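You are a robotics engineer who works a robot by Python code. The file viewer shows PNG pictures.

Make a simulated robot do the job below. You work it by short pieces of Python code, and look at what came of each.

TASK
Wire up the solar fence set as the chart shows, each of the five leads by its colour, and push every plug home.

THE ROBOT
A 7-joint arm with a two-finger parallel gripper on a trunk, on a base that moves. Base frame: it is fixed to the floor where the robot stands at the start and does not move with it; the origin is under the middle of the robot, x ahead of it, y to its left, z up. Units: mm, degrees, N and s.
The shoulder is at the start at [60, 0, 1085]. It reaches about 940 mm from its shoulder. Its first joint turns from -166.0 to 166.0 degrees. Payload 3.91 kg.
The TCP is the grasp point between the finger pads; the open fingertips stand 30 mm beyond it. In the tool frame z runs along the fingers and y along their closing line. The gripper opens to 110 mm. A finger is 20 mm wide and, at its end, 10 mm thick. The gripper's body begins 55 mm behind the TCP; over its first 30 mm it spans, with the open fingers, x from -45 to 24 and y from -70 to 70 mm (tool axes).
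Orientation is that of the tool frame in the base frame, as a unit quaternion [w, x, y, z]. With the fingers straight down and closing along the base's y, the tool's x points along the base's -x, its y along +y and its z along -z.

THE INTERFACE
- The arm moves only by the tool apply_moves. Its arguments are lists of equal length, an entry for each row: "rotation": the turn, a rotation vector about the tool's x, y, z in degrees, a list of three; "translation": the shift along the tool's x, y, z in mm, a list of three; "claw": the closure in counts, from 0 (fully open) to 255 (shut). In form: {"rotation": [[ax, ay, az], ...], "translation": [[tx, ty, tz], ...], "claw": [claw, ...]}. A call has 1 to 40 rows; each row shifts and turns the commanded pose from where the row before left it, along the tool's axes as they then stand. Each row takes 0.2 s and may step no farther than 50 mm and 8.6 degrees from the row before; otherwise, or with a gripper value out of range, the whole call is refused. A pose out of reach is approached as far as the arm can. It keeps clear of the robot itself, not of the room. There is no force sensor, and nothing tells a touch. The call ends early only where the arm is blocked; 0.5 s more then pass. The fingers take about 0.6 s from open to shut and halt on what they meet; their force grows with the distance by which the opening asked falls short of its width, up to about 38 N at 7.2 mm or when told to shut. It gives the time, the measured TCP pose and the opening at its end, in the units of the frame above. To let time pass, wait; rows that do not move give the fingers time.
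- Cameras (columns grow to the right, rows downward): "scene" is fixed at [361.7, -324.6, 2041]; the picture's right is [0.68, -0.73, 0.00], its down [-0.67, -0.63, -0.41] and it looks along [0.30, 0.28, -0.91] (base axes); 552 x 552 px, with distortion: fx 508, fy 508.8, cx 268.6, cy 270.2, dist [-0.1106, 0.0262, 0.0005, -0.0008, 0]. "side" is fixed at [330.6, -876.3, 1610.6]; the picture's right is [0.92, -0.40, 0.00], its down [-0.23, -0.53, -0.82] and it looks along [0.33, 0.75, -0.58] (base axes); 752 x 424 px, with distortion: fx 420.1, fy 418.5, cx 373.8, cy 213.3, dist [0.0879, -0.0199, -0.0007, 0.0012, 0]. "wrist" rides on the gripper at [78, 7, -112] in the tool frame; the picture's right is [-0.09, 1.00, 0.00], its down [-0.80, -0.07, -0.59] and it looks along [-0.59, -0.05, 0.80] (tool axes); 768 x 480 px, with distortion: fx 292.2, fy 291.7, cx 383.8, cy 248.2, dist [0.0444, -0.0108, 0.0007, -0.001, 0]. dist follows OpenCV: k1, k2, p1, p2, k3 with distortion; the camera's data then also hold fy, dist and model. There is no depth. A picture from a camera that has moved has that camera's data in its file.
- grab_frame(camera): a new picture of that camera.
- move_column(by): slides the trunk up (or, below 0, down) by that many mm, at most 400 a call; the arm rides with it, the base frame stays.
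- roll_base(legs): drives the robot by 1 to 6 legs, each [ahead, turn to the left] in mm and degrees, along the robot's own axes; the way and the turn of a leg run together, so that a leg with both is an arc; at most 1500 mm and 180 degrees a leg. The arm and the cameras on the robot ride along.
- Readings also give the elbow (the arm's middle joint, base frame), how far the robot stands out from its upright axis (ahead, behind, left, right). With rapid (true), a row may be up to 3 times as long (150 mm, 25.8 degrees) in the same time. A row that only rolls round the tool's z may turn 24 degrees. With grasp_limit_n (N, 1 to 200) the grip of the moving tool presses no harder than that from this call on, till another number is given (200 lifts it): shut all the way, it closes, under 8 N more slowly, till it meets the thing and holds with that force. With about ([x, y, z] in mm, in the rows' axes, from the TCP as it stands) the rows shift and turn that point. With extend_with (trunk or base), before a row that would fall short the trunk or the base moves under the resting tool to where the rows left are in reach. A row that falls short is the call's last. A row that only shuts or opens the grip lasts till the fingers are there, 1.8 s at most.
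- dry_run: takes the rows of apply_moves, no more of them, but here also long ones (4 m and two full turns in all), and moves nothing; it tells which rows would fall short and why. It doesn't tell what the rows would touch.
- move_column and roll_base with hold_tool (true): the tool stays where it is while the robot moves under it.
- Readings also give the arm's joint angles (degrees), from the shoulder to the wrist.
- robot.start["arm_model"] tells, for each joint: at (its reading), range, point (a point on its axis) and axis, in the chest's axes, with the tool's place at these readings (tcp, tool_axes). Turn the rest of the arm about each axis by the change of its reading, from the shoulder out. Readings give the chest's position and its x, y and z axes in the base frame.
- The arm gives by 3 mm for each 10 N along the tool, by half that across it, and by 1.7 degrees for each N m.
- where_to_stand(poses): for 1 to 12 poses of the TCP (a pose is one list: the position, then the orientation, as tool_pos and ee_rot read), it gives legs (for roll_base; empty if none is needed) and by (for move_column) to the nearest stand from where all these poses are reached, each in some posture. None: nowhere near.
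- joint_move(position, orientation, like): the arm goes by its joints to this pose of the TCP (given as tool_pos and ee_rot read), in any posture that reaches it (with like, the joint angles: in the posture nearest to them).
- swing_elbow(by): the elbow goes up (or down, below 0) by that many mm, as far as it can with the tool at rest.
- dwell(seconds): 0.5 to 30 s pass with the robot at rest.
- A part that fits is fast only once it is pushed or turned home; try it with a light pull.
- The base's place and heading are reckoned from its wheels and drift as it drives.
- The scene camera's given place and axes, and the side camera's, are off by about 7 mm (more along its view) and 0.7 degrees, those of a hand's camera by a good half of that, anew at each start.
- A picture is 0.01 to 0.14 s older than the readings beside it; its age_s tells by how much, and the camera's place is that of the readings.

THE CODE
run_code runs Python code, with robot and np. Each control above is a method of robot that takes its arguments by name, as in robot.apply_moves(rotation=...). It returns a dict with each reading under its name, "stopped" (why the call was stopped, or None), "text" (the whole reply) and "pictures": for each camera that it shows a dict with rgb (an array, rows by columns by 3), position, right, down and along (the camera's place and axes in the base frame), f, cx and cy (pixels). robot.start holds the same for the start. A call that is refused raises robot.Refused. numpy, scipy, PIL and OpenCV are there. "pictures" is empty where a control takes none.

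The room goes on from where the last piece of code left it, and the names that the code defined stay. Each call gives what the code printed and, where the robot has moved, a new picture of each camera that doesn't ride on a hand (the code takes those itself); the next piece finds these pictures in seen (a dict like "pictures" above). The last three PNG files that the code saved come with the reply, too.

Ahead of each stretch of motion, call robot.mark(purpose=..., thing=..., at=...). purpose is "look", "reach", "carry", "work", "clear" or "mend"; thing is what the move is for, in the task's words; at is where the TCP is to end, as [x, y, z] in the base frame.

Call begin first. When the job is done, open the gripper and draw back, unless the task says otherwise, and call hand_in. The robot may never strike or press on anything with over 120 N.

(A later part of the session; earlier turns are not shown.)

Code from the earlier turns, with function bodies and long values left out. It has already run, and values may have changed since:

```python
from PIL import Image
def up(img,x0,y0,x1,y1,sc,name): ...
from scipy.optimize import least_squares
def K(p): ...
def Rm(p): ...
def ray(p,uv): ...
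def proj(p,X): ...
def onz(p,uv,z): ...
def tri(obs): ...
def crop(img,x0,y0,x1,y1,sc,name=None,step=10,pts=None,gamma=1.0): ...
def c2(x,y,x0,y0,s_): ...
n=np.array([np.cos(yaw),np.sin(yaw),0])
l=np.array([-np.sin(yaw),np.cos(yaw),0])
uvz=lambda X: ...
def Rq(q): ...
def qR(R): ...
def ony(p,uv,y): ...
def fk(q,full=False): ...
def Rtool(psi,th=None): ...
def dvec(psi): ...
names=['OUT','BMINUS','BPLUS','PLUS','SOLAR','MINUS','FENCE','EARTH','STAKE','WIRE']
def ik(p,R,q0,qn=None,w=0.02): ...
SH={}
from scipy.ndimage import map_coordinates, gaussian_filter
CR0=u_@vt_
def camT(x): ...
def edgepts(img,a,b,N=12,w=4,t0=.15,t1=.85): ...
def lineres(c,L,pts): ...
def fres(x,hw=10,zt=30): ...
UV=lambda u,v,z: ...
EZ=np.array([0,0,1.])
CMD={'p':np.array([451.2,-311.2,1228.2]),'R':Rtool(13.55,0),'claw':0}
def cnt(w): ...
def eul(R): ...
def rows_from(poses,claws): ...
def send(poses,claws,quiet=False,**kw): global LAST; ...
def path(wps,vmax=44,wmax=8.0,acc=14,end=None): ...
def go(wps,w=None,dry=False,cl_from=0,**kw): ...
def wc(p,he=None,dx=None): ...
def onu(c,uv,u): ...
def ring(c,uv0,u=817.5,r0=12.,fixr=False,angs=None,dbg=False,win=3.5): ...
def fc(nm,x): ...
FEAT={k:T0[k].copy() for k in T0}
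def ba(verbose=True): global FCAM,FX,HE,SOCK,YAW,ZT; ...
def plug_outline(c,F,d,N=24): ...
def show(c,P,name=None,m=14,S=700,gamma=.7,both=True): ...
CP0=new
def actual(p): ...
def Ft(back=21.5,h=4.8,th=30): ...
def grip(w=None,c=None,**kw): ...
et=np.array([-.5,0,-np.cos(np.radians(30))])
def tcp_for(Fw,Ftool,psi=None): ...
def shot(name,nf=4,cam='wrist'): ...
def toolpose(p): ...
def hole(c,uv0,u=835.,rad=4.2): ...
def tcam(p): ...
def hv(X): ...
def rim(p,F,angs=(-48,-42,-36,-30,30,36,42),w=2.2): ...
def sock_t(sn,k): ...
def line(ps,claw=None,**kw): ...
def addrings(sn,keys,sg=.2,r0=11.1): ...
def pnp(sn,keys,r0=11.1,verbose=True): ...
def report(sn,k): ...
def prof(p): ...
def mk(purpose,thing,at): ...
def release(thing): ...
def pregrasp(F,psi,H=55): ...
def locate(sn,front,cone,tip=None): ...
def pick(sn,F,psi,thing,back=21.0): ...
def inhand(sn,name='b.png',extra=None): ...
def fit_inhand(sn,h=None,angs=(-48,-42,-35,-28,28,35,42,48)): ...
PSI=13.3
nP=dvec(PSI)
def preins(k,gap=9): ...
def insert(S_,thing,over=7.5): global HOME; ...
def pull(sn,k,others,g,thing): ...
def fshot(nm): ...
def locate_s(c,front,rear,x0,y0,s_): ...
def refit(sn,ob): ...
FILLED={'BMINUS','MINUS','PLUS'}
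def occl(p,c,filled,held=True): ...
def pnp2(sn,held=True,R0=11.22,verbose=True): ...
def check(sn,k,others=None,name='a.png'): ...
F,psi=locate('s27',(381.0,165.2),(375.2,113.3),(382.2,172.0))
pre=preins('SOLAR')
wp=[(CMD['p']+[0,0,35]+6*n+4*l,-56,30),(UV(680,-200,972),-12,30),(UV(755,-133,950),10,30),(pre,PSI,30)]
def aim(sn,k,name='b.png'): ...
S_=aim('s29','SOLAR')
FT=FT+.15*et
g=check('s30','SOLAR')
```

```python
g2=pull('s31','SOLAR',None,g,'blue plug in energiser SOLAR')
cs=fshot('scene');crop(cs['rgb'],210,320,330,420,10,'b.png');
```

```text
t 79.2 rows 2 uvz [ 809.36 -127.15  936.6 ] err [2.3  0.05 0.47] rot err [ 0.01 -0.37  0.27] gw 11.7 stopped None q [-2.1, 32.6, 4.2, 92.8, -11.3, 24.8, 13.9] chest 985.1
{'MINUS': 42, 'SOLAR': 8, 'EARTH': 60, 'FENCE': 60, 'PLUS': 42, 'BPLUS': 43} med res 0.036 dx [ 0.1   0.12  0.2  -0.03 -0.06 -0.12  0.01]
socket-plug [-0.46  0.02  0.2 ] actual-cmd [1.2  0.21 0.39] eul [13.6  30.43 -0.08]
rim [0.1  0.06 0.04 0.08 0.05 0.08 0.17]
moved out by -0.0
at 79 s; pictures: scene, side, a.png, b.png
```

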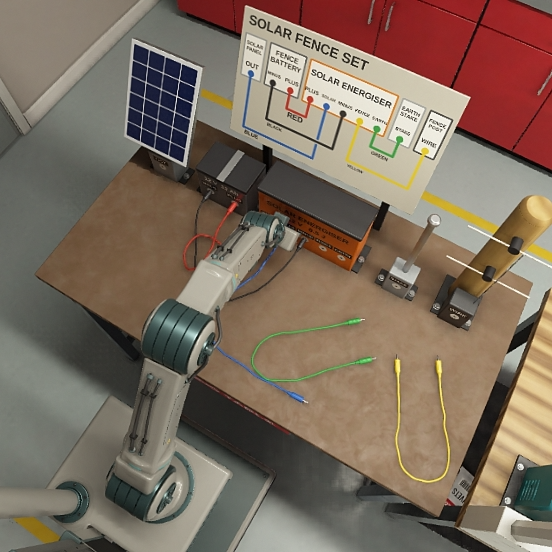

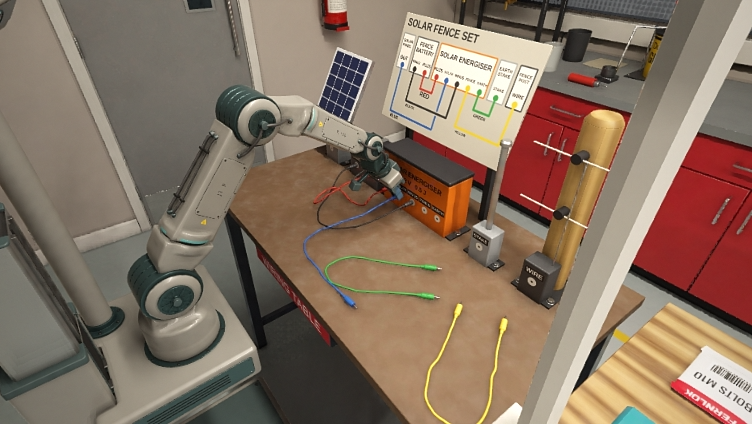

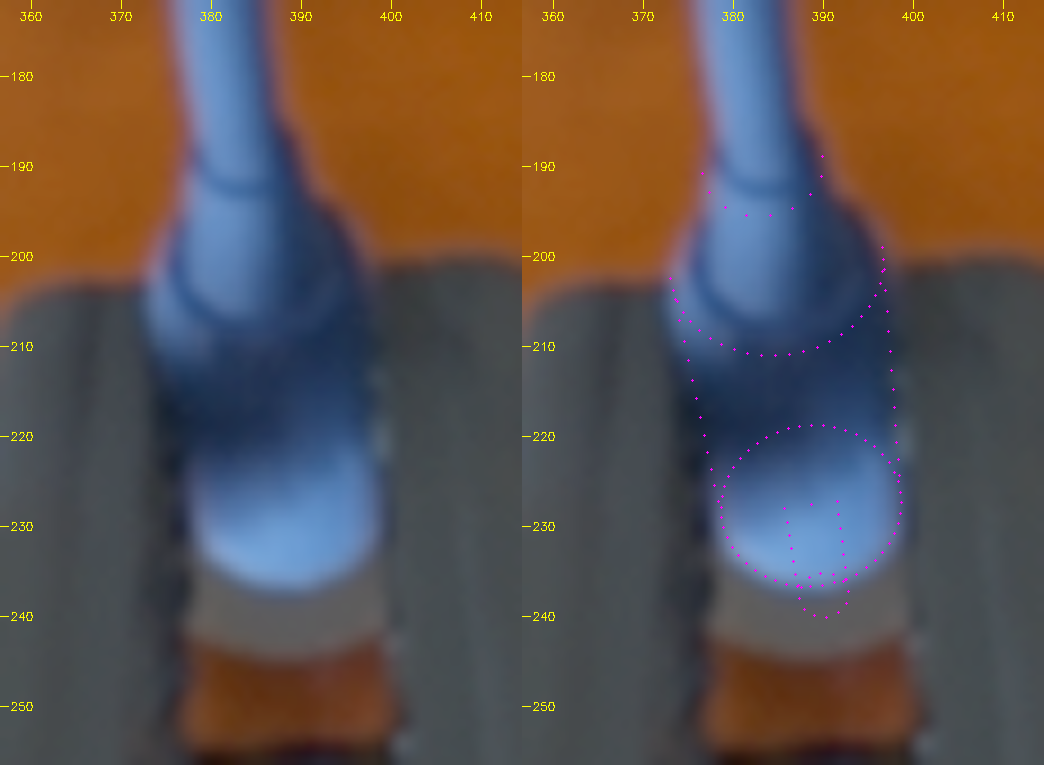

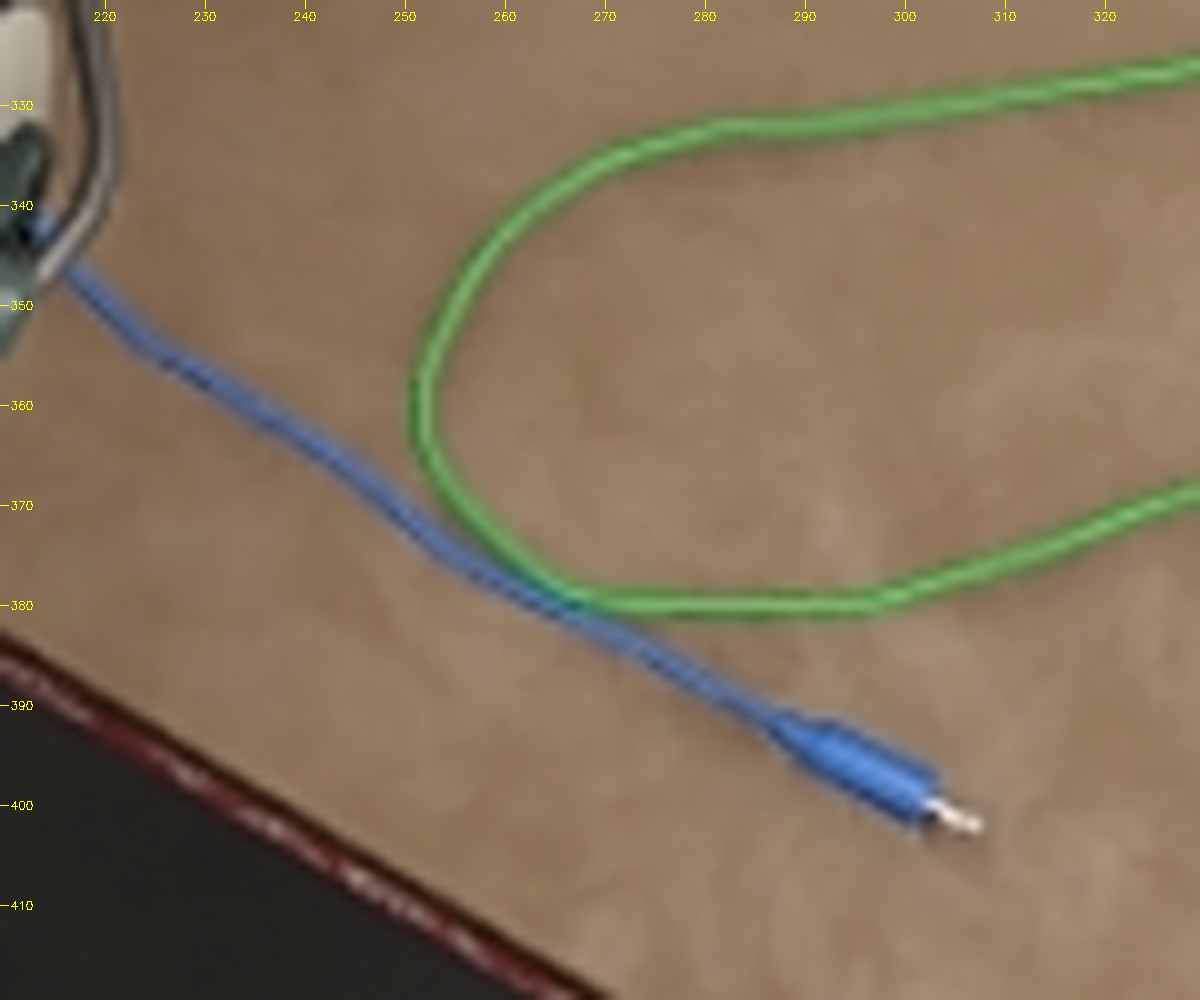

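```python
FILLED.add('SOLAR')
F,psi=locate_s(cs,(928,802),(778,728),210,320,10)
pg=pregrasp(F,psi)
wp=[(CMD['p']+40*EZ-14*nP,PSI,30),(UV(640,-235,990),-28,30),(pg,psi,30)]
go(wp+[(pg-55*EZ,psi,30)],dry=True)
release('blue plug in energiser SOLAR')
mk('reach','blue lead, second plug',pg)
r=go(wp,end=9)
p=shot('s32');c=wc(p)
show(c,plug_outline(c,F,dvec(psi)),'b.png',m=25)
crop(p['rgb'],0,0,768,480,2,'c.png',step=50);
```

```text
[ 491.12 -366.03  865.09] -72.8 38.3
17 every row is in reach
t 83.5 rows 16 uvz [ 489.05 -335.41  945.7 ] err [-0.04 -1.16 -0.57] rot err [ 0.05 -0.1   0.33] gw 31.6 stopped None q [-21.1, 4.9, -32.5, 134.6, -42.4, 40.9, 107.4] chest 985.1
at 83 s; pictures: scene, side, b.png, c.png
```

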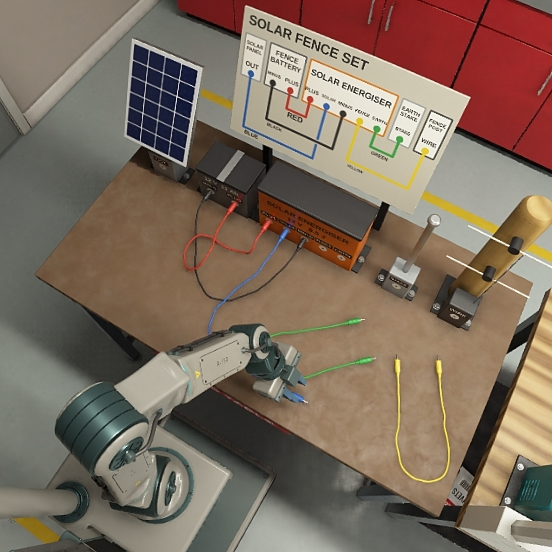

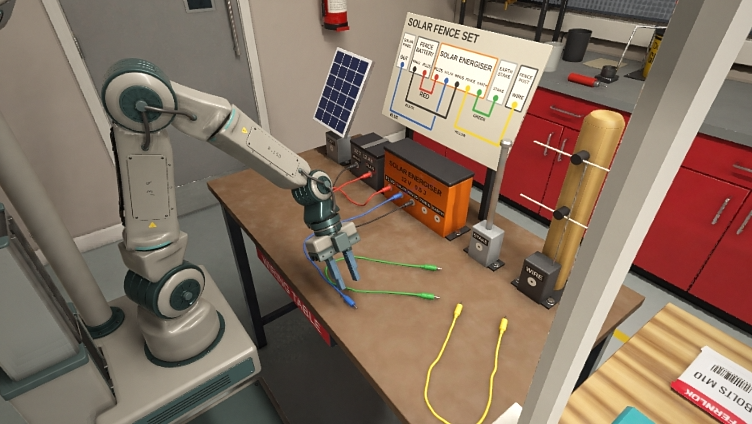

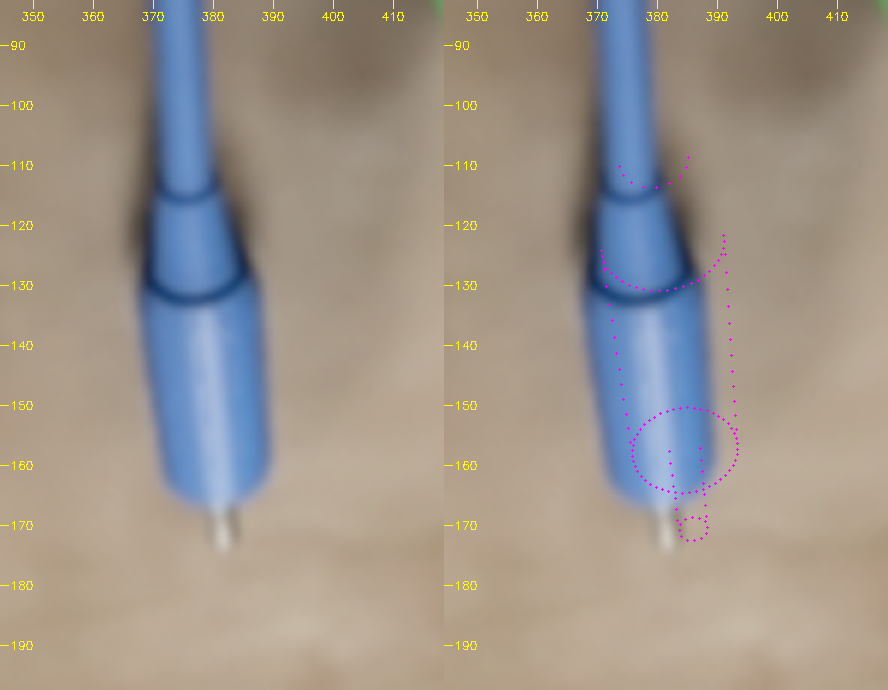

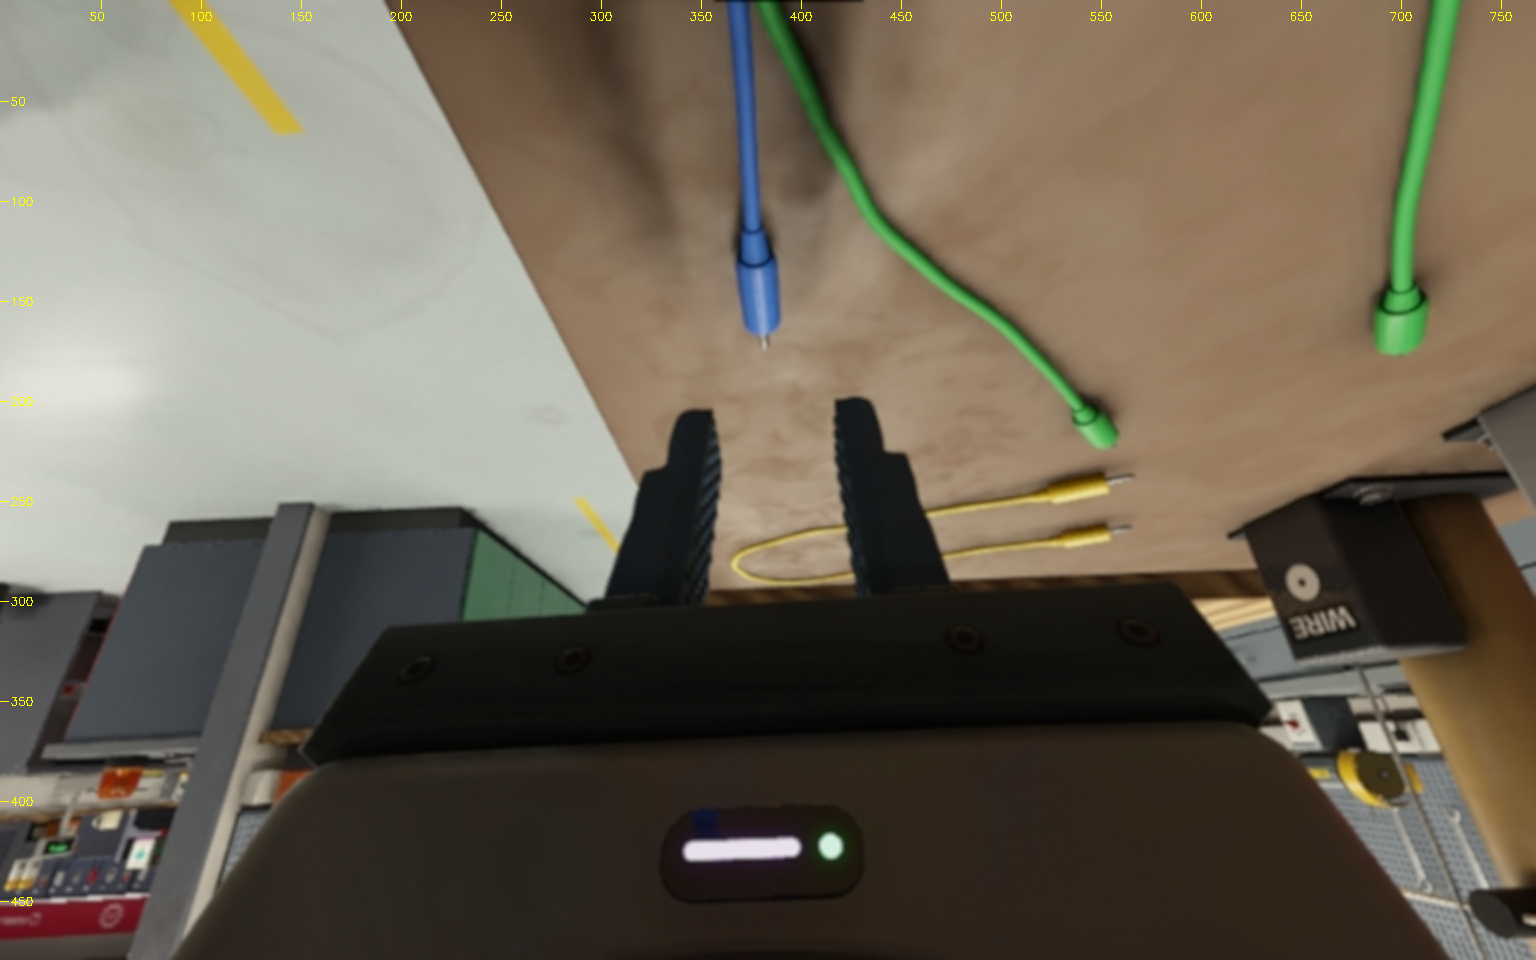

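```python
F,psi=locate('s32',(381.0,167.2),(375.3,115.8),(382.0,174.3))
r=pick('s32',F,psi,'blue lead, second plug')
p=shot('s33');FT=fit_inhand('s33',h=4.7);inhand('s33')
```

```text
face [ 488.36 -368.49  865.09] psi -73.5 len 40.0
t 85.4 rows 8 uvz [ 488.03 -340.93  892.5 ] err [ 1.44 -0.29  0.7 ] rot err [-0.06 -0.03 -0.02] gw 10.9 stopped None q [-19.8, 13.5, -33.8, 137.6, -45.9, 30.5, 114.2] chest 985.1
in hand: back 19.28 y 0.07 res [-0.02 -0.02 -0.01  0.    0.03 -0.06  1.84  1.59]
at 85 s; pictures: scene, side, a.png, b.png
```

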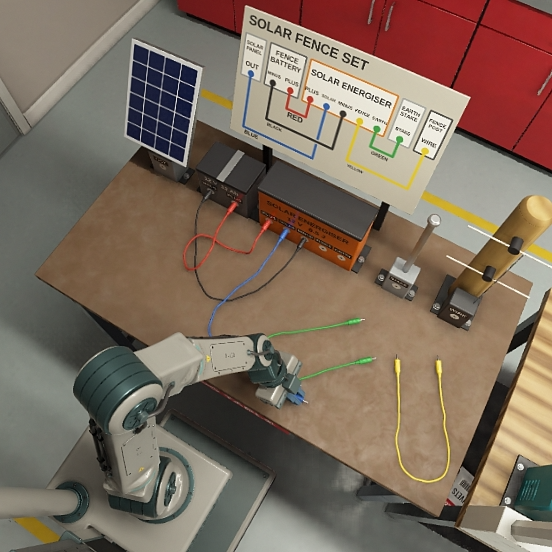

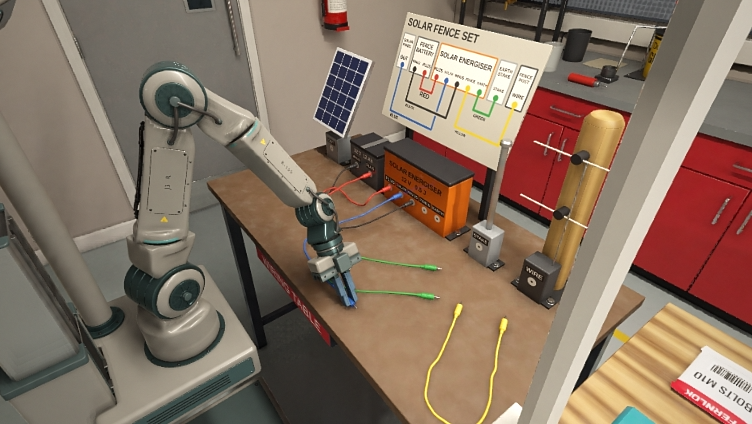

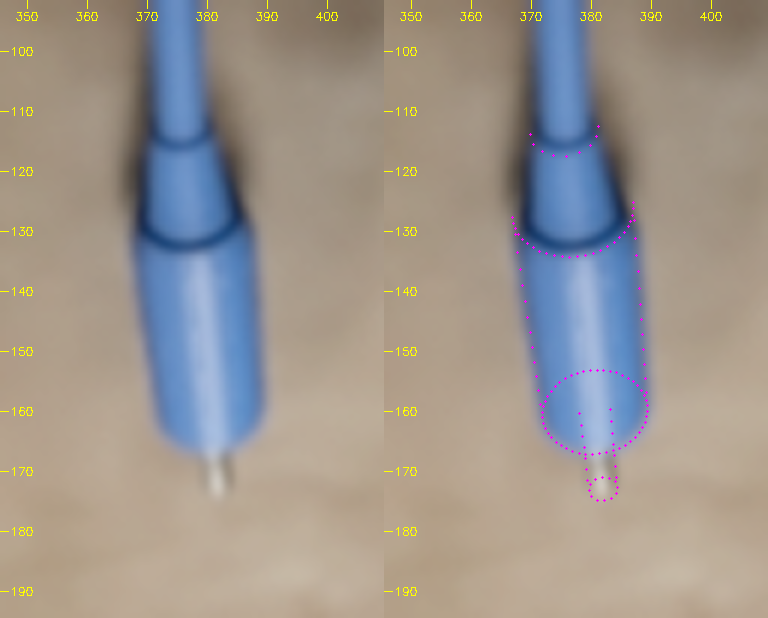

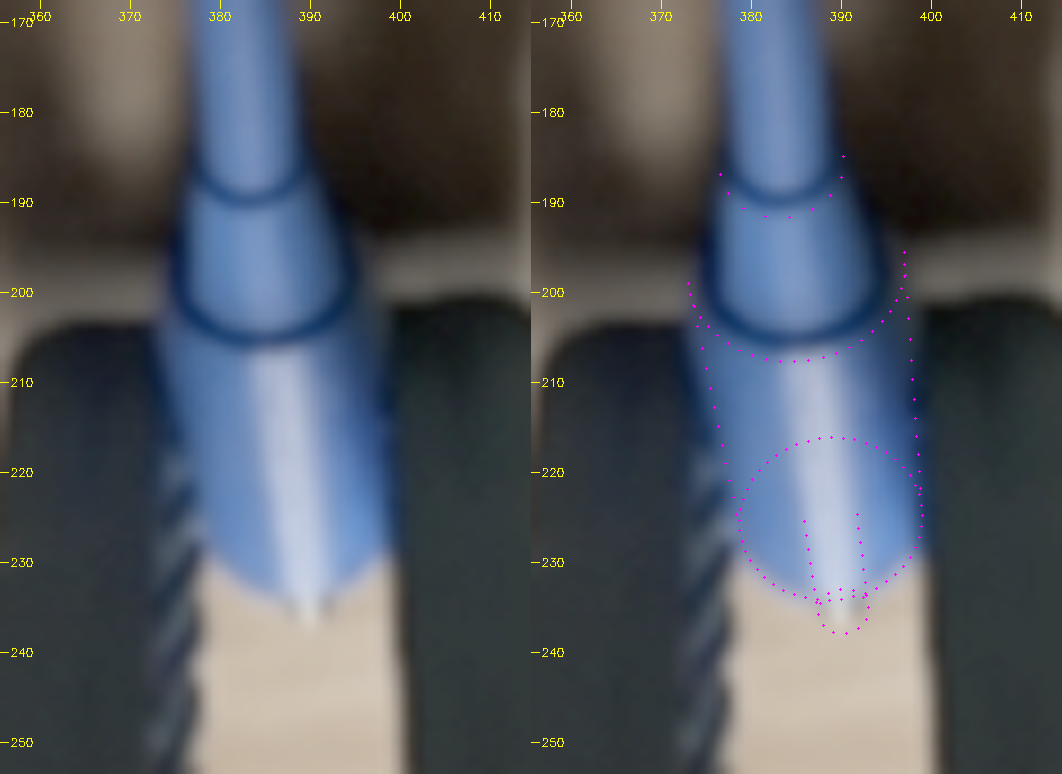

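```python
tgt=CMD['p']-1.4*EZ
mk('reach','blue lead, second plug',tgt)
r=send([(CMD['p'],CMD['R']),(tgt,CMD['R']),(tgt,CMD['R']),(tgt,CMD['R'])],[cnt(17),cnt(17),cnt(17),255])
p=shot('s34');FT=fit_inhand('s34',h=4.7);inhand('s34')
Image.fromarray(np.hstack([crop(SH[k]['rgb'],350,180,425,245,5,gamma=.6) for k in('s13','s28','s33','s34')])).save('a.png')
```

```text
t 87.2 rows 4 uvz [ 487.02 -341.71  891.  ] err [ 0.43 -1.07  0.6 ] rot err [-0.06 -0.03 -0.02] gw 11.4 stopped None q [-19.8, 13.7, -33.8, 137.7, -46.0, 30.3, 114.4] chest 985.1
in hand: back 22.29 y 0.07 res [-0.04  0.02 -0.   -0.04  0.09 -0.01  1.8   1.64]
at 87 s; pictures: scene, side, b.png, a.png
```

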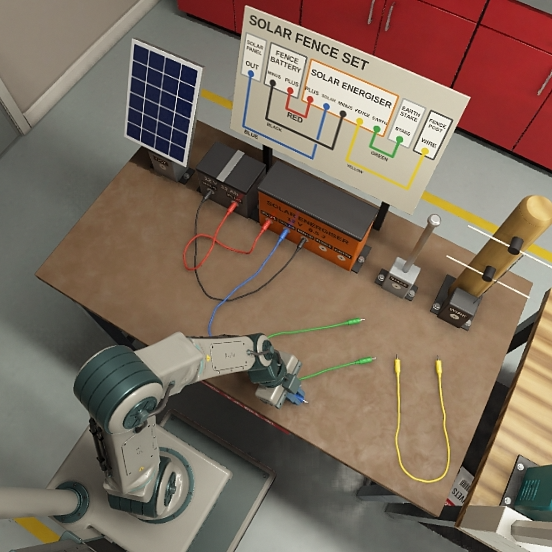

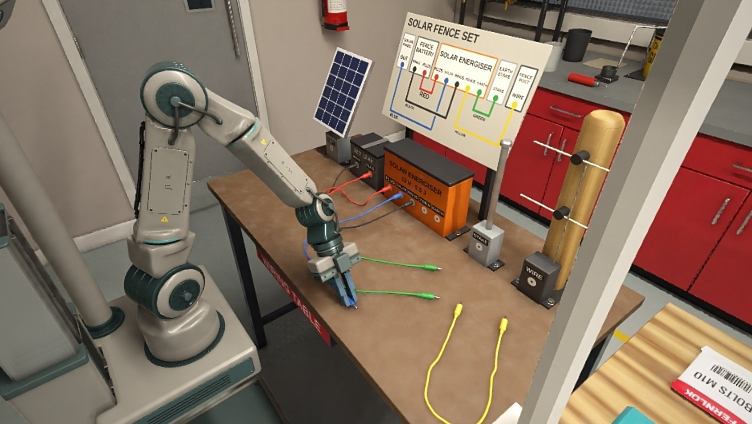

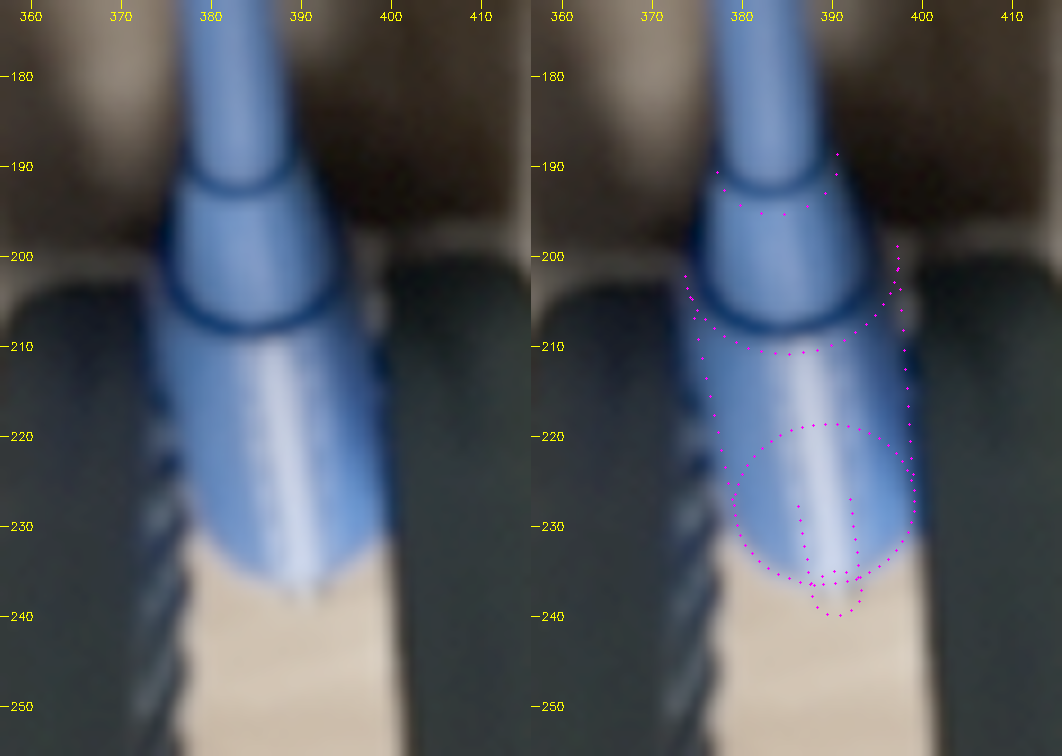

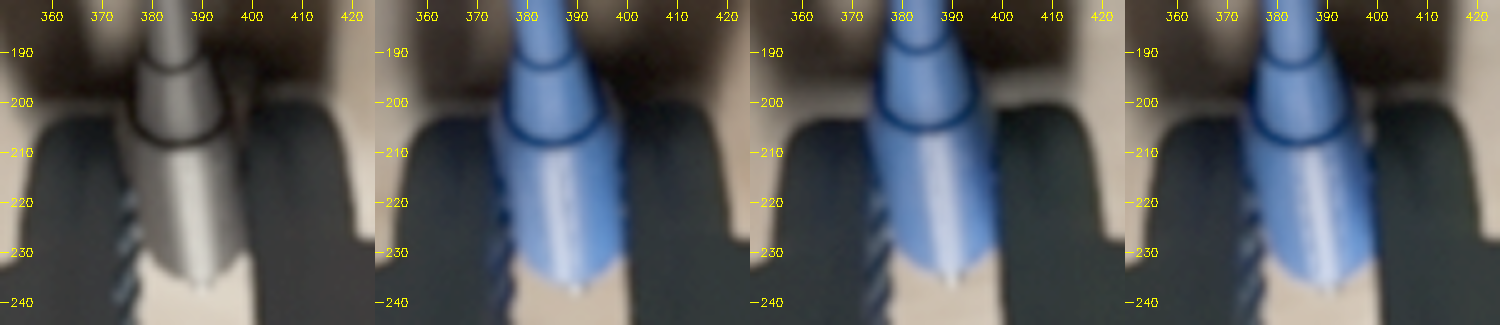

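```python
PP={}
for nm,a,b in [('TL',(97,116),(263,141)),('TR',(308,202),(367,180)),('BL',(72,409),(189,355)),('BR',(258,501),(279,411))]:
    X,e=tri([(FCAM['scene'],c2(*a,100,0,3)),(FCAM['side'],c2(*b,250,0,3))]);PP[nm]=uvz(X);print(nm,uvz(X),e)
home=tcp_for(FEAT['OUT'],FT);print('tcp',uvz(home),'socket',uvz(FEAT['OUT']))
for q in [(-45,0,-55),(-45,0,-65),(-45,0,-100),(-24,0,-55),(-36,0,-144)]:
    X=uvz(home+Rtool(PSI)@np.array(q,float));b=(PP['BL']+PP['BR'])/2;t=(PP['TL']+PP['TR'])/2
    print(q,X,'panel u here',(b[0]+(t[0]-b[0])*(X[2]-b[2])/(t[2]-b[2])).round(1))
```

```text
TL [ 947.3   356.12 1219.88] [array([ 0.2, -0.2]), array([-0.2,  0.1])]
TR [ 947.14  159.08 1221.92] [array([-0.,  0.]), array([ 0., -0.])]
BL [826.41 357.29 993.92] [array([ 0.2, -0.2]), array([-0.2,  0.1])]
BR [823.42 157.95 997.09] [array([-0.1,  0.1]), array([ 0.1, -0. ])]
tcp [809.12 260.08 937.16] socket [837.76 260.01 910.88]
(-45, 0, -55) [ 820.6   260.02 1007.29] panel u here 831.3
(-45, 0, -65) [ 815.6   260.05 1015.95] panel u here 836.0
(-45, 0, -100) [ 798.1   260.13 1046.26] panel u here 852.5
(-24, 0, -55) [802.41 260.11 996.79] panel u here 825.6
(-36, 0, -144) [ 768.3   260.27 1079.87] panel u here 870.7
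at 87 s; pictures: none, as the robot has not moved
```

```python
OFFW=UV(-.8,-1.0,-.2)
pre=preins('OUT')
wp=[(CMD['p']+[0,0,45]+3*n+12*l,-70,30),(UV(510,-190,1005),-48,30),(UV(560,70,1015),-8,30),(UV(690,240,972),11,30),(pre,PSI,30)]
go(wp,dry=True)
mk('carry','blue lead to solar panel OUT',pre)
r=go(wp,end=8)
S_=aim('s35','OUT')
```

```text
22 every row is in reach
t 92.3 rows 23 uvz [786.1  259.81 936.8 ] err [-0.82 -1.38 -0.56] rot err [-0.18  0.38 -0.04] gw 11.4 stopped None q [-37.2, 54.9, 6.5, 50.9, -30.0, 54.2, 53.4] chest 985.1
{'BMINUS': 43, 'WIRE': 3, 'BPLUS': 42, 'OUT': 10} med res 0.082 dx [ 0.14 -1.4   0.19  0.1  -0.02 -0.07 -0.03]
pred [392.6  243.36] hole [393.  243.2] diff mm [-0.    0.28 -0.1 ]
socket-plug [22.61  0.87  0.37] actual-cmd [-0.33 -1.81 -0.4 ] eul [13.32 29.82 -0.17]
rim [0.56 0.49 0.41 0.43 0.14 0.13 0.08 0.07]
at 93 s; pictures: scene, side, b.png, c.png
```

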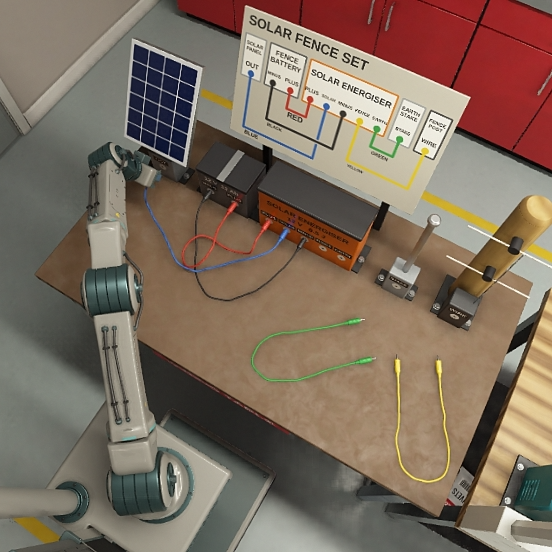

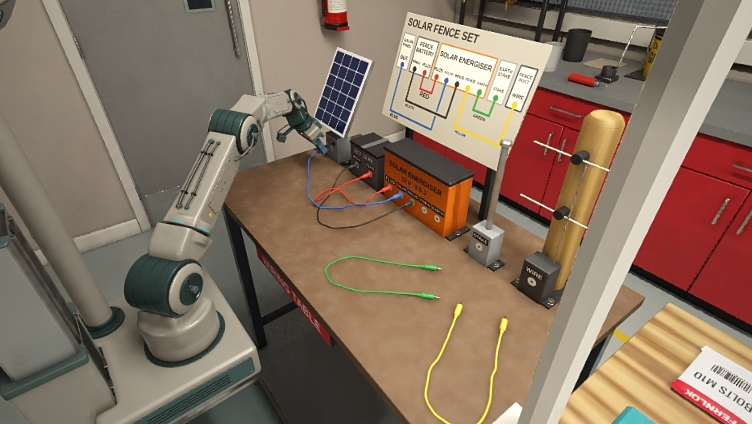

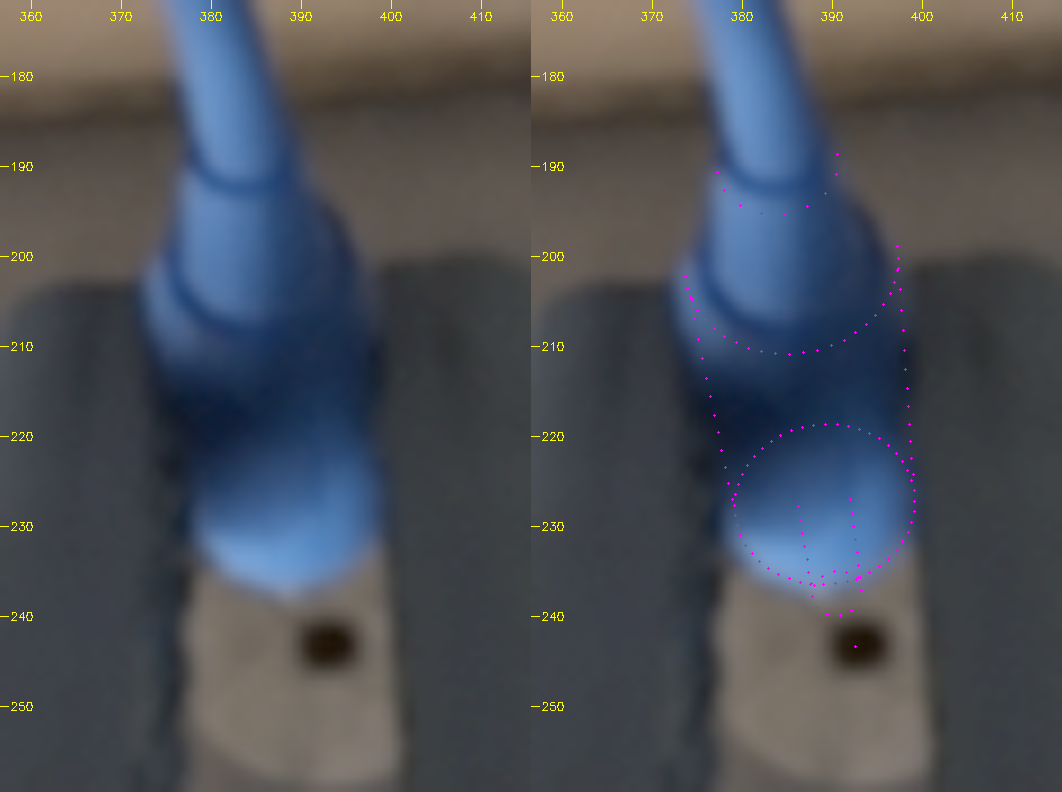

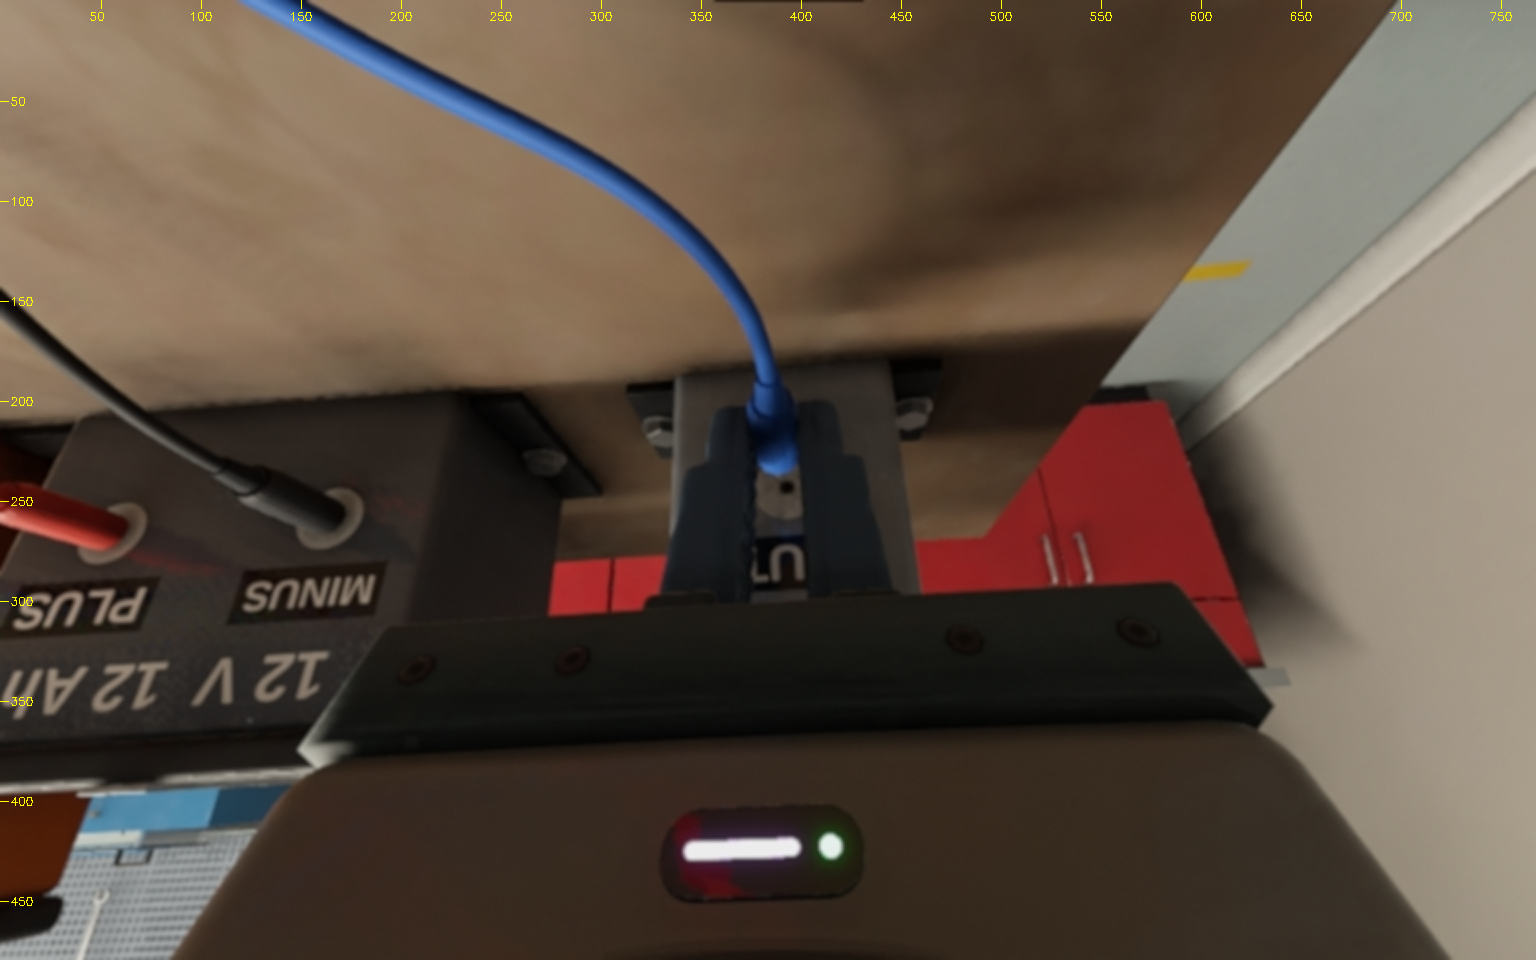

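```python
_proj=proj
import inspect
names_all=list(names)
def pnp3(sn,**kw):
    global names
    c=wc(SH[sn],None,np.zeros(6))
    names=[k for k in names_all if abs((FEAT[k]-c['position'])@c['right'])<1.45*((FEAT[k]-c['position'])@c['along'])]
    try: _pnp2(sn,**kw)
    finally: names=list(names_all)
_pnp2=pnp2;pnp2=pnp3
pnp2('s35');S_=report('s35','OUT')
c=wc(SH['s35']);h=hole(c,proj(c,FEAT['OUT']),u=FEAT['OUT']@n);dh=h[1]-FEAT['OUT'];print(uvz(dh))
S_=S_+.7*CMD['R'].T@dh
FT=FT+.4*et+[0,-.25,0];print(hv(S_)-hv(FT))
r=insert(S_,'blue plug in solar panel OUT')
g=check('s36','OUT')
```

```text
{'BMINUS': 43, 'BPLUS': 42, 'OUT': 10} med res 0.081 dx [ 0.14 -1.4   0.19  0.1  -0.02 -0.07 -0.03]
socket-plug [22.61  0.87  0.37] actual-cmd [-0.33 -1.81 -0.4 ] eul [13.32 29.82 -0.17]
[-0.    0.27 -0.1 ]
[22.6   1.31 -0.1 ]
t 94.7 rows 8 uvz [811.29 261.44 936.6 ] err [-5.74 -0.91 -0.66] rot err [-0.31  0.9  -0.22] gw 11.4 stopped None q [-36.2, 61.3, 7.5, 38.3, -28.6, 60.2, 48.8] chest 983.7
Traceback (most recent call last):
  File "code56", line 9, in pnp3
    try: _pnp2(sn,**kw)
         ~~~~~^^^^^^^^^
  File "code45", line 37, in pnp2
    o=least_squares(f,np.r_[p['dx'],0],loss='cauchy',f_scale=1.);p['dx']=o.x[:6]
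  File "code45", line 35, in f
    c=wc(p,None,x[:6]);d=ray(c,E_);X=c['position']+d*(((C_-c['position'])@n)/(d@n))[:,None]
                         ~~~^^^^^^
  File "code2", line 10, in ray
    n=cv2.undistortPoints(np.array(uv,float).reshape(-1,1,2),K(p),np.array(p['dist'])).reshape(-1,2)
      ~~~~~~~~~~~~~~~~~~~^^^^^^^^^^^^^^^^^^^^^^^^^^^^^^^^^^^^^^^^^^^^^^^^^^^^^^^^^^^^^
cv2.error: OpenCV(4.12.0) /io/opencv/modules/calib3d/src/undistort.dispatch.cpp:347: error: (-215:Assertion failed) CV_IS_MAT(_src) && CV_IS_MAT(_dst) && (_src->rows == 1 || _src->cols == 1) && (_dst->rows == 1 || _dst->cols == 1) && _src->cols + _src->rows - 1 == _dst->rows + _dst->cols - 1 && (CV_MAT_TYPE(_src->type) == CV_32FC2 || CV_MAT_TYPE(_src->type) == CV_64FC2) && (CV_MAT_TYPE(_dst->type) == CV_32FC2 || CV_MAT_TYPE(_dst->type) == CV_64FC2) in function 'cvUndistortPointsInternal'
at 95 s; pictures: scene, side
```

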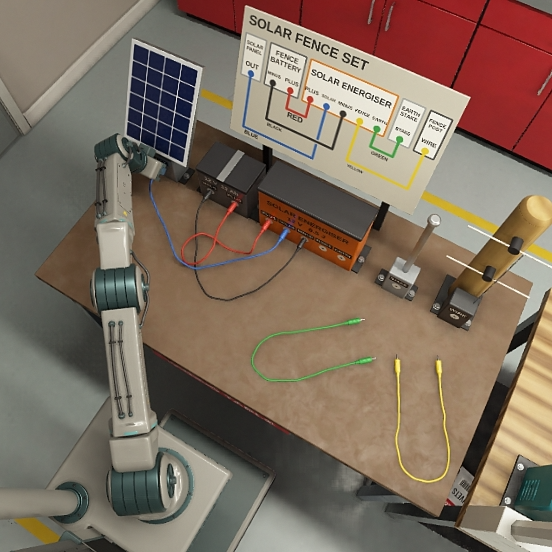

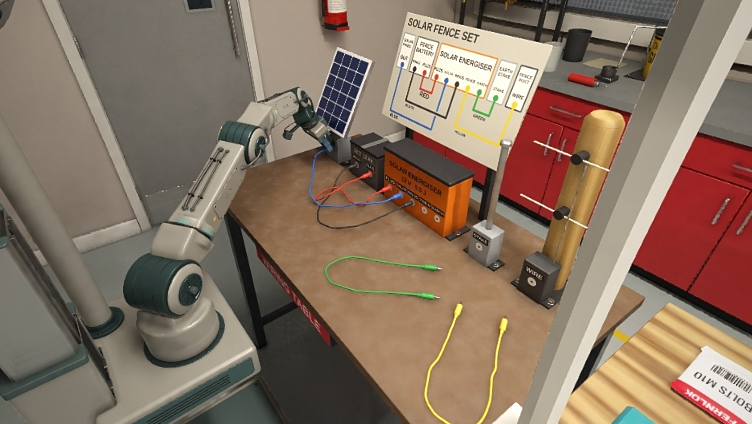

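```python
def pnp2(sn,held=True,R0=11.22,verbose=True,init=None):
    p=SH[sn];p['dx']=np.zeros(6);g=p['rgb'].astype(float)[...,2]*.7+p['rgb'].astype(float)[...,1]*.3
    t,R=toolpose(p);Rr=Rm(p).T@CR0;meas=(np.array(p['position'])-Rr@CP0+p['tp'])/2
    x0=np.zeros(6);x0[:3]=((meas-t)@nP)*nP+UV(-1,-.8,0) if init is None else init
    p['dx']=x0.copy()
    for win in(4,3,1.9,1.9):
        c=wc(p);m=occl(p,c,FILLED,held);E_=[];ks=[]
        rs=np.arange(R0-win,R0+win+.01,.1)
        for k in names:
            v=FEAT[k]-c['position']
            if v@c['along']<40 or abs(v@c['right'])>1.4*(v@c['along']): continue
            for a in np.radians(np.arange(0,360,6)):
                e=np.cos(a)*l+np.sin(a)*EZ;uv=proj(c,FEAT[k]+rs[:,None]*e)
                if uv.min()<1 or uv[:,0].max()>766 or uv[:,1].max()>470 or m[np.round(uv[:,1]).astype(int),np.round(uv[:,0]).astype(int)].any(): continue
                pr=map_coordinates(g,[uv[:,1],uv[:,0]],order=1);A=pr[:5].mean();B=pr[-5:].mean()
                if A-B<6: continue
                rr=rs[0]+np.clip((pr-B)/(A-B),-.2,1.2).mean()*(rs[-1]-rs[0])
                E_.append(proj(c,FEAT[k]+rr*e));ks.append(k)
        if len(E_)<4: print('few edges at',win);continue
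        E_=np.array(E_);C_=np.array([FEAT[k] for k in ks])
        def f(x):
            c=wc(p,None,x[:6]);d=ray(c,E_);X=c['position']+d*(((C_-c['position'])@n)/(d@n))[:,None]
            return np.r_[(np.linalg.norm(X-C_,axis=1)-R0-x[6])/.25,(x[:3]-x0[:3])/2.5,x[3:6]/.1,x[6]/.08]
        o=least_squares(f,np.r_[p['dx'],0],loss='cauchy',f_scale=1.);p['dx']=o.x[:6]
    if verbose: print({k:ks.count(k) for k in set(ks)},'med res',(np.median(abs(o.fun[:-7]))*.25).round(3),'dx',o.x)
crop(SH['s36']['rgb'],0,0,768,480,2,'c.png',step=50)
inhand('s36','a.png')
pnp2('s36');S_=report('s36','OUT');inhand('s36','a.png',S_);print('rim',rim(SH['s36'],FT,(-35,-28,-20,0,20,28,35)));g=hv(S_)-hv(FT)
```

```text
{'BMINUS': 42, 'BPLUS': 35, 'OUT': 2} med res 0.075 dx [-4.24 -1.65  0.48  0.03 -0.03 -0.    0.01]
socket-plug [-0.27 -0.62  0.08] actual-cmd [-7.24 -1.15 -0.15] eul [13.21 29.12 -0.46]
rim [ 0.02 -0.05 -0.09 -0.17 -0.09 -0.01 -0.07]
at 95 s; pictures: c.png, a.png
```

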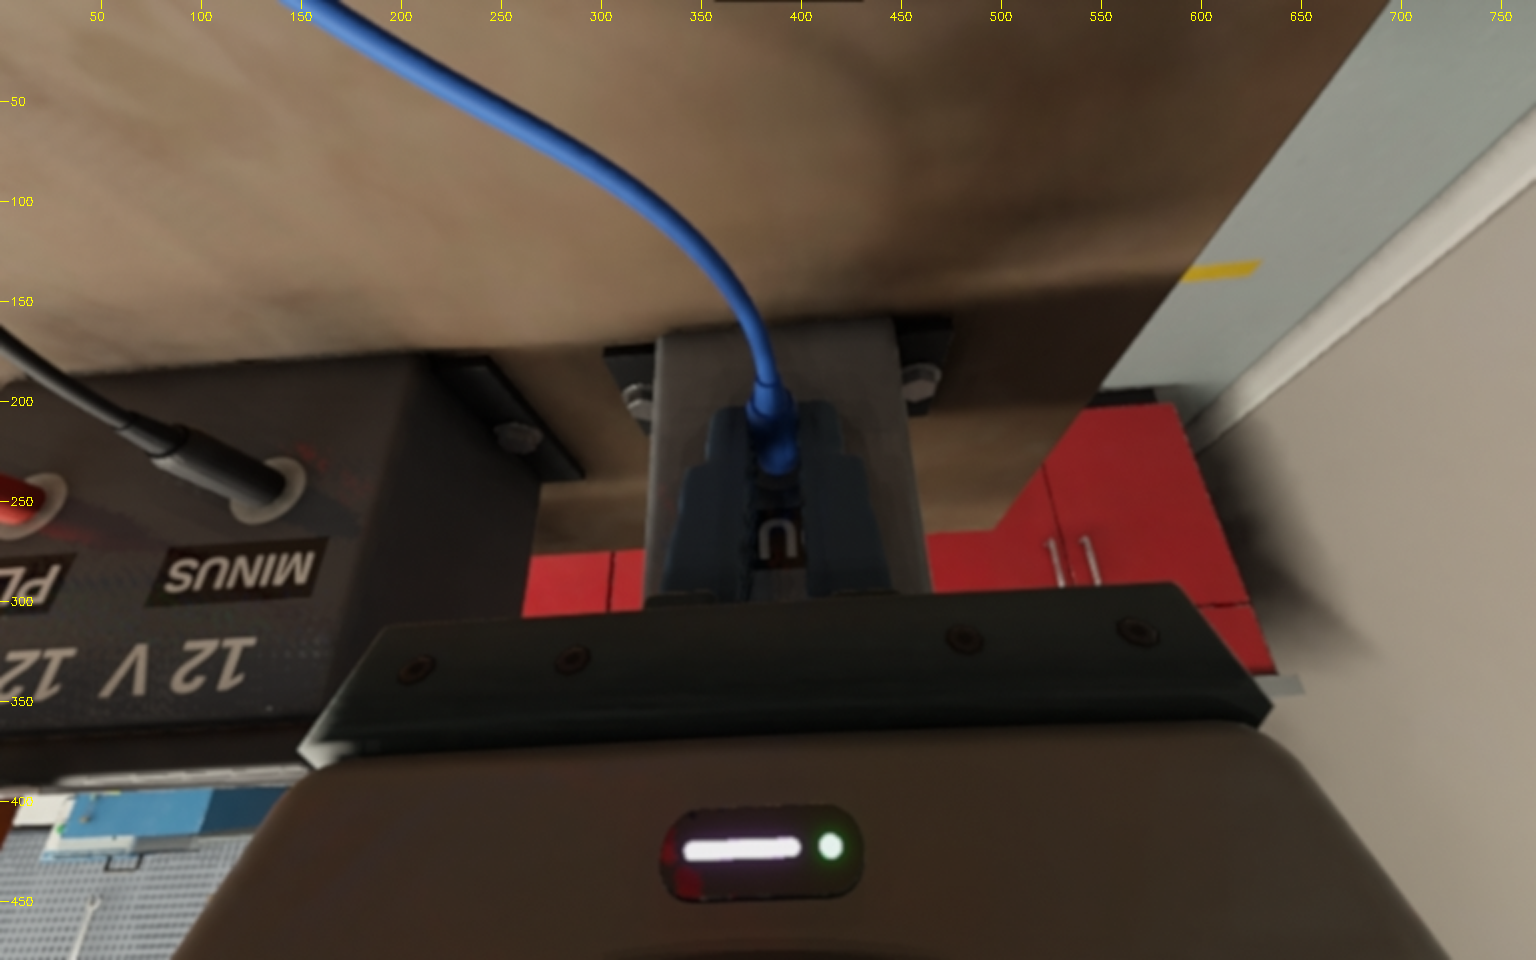

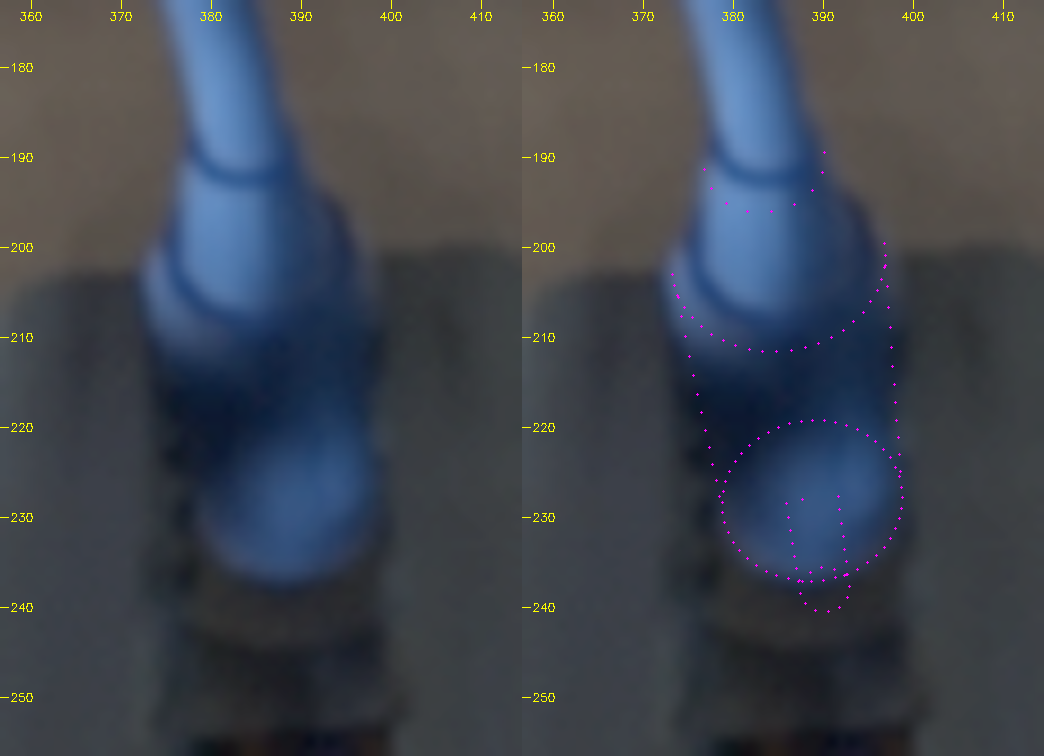

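```python
g2=pull('s37','OUT',None,g,'blue plug in solar panel OUT')
assert g2[0]-g[0]<.7
FILLED.add('OUT')
psi=-36;F=FEAT['grnA_tip']-14*dvec(psi)
pg=pregrasp(F,psi)
wp=[(CMD['p']+38*EZ-26*nP,PSI,30),(UV(712,-40,1015),-10,30),(pg,psi,30)]
go(wp,dry=True)
release('blue plug in solar panel OUT')
mk('reach','green lead, first plug',pg)
r=go(wp,end=9)
p=shot('s38');c=wc(p)
show(c,plug_outline(c,F,dvec(psi)),'b.png',m=25)
crop(p['rgb'],0,0,768,480,2,'c.png',step=50);
```

```text
t 95.6 rows 2 uvz [810.04 260.51 935.  ] err [ 2.24 -1.89 -2.26] rot err [ 0.26 -0.4   0.22] gw 11.4 stopped None q [-36.4, 59.0, 6.8, 43.1, -29.4, 56.4, 50.4] chest 985.0
{'BMINUS': 42, 'BPLUS': 33, 'OUT': 3} med res 0.069 dx [-0.01 -1.03  0.21  0.   -0.02 -0.    0.01]
socket-plug [-0.04 -0.55  0.  ] actual-cmd [ 1.15 -1.72 -0.74] eul [13.61 30.49  0.1 ]
rim [ 0.07 -0.03 -0.12 -0.2  -0.36 -0.1  -0.02]
moved out by 0.22
19 every row is in reach
t 100.7 rows 20 uvz [ 712.44 -368.86  947.2 ] err [2.2  0.08 0.93] rot err [-0.26 -0.07  0.26] gw 31.7 stopped None q [2.2, 26.2, -14.5, 102.9, -22.8, 28.6, 53.2] chest 986.7
at 101 s; pictures: scene, side, a.png, b.png, c.png
```

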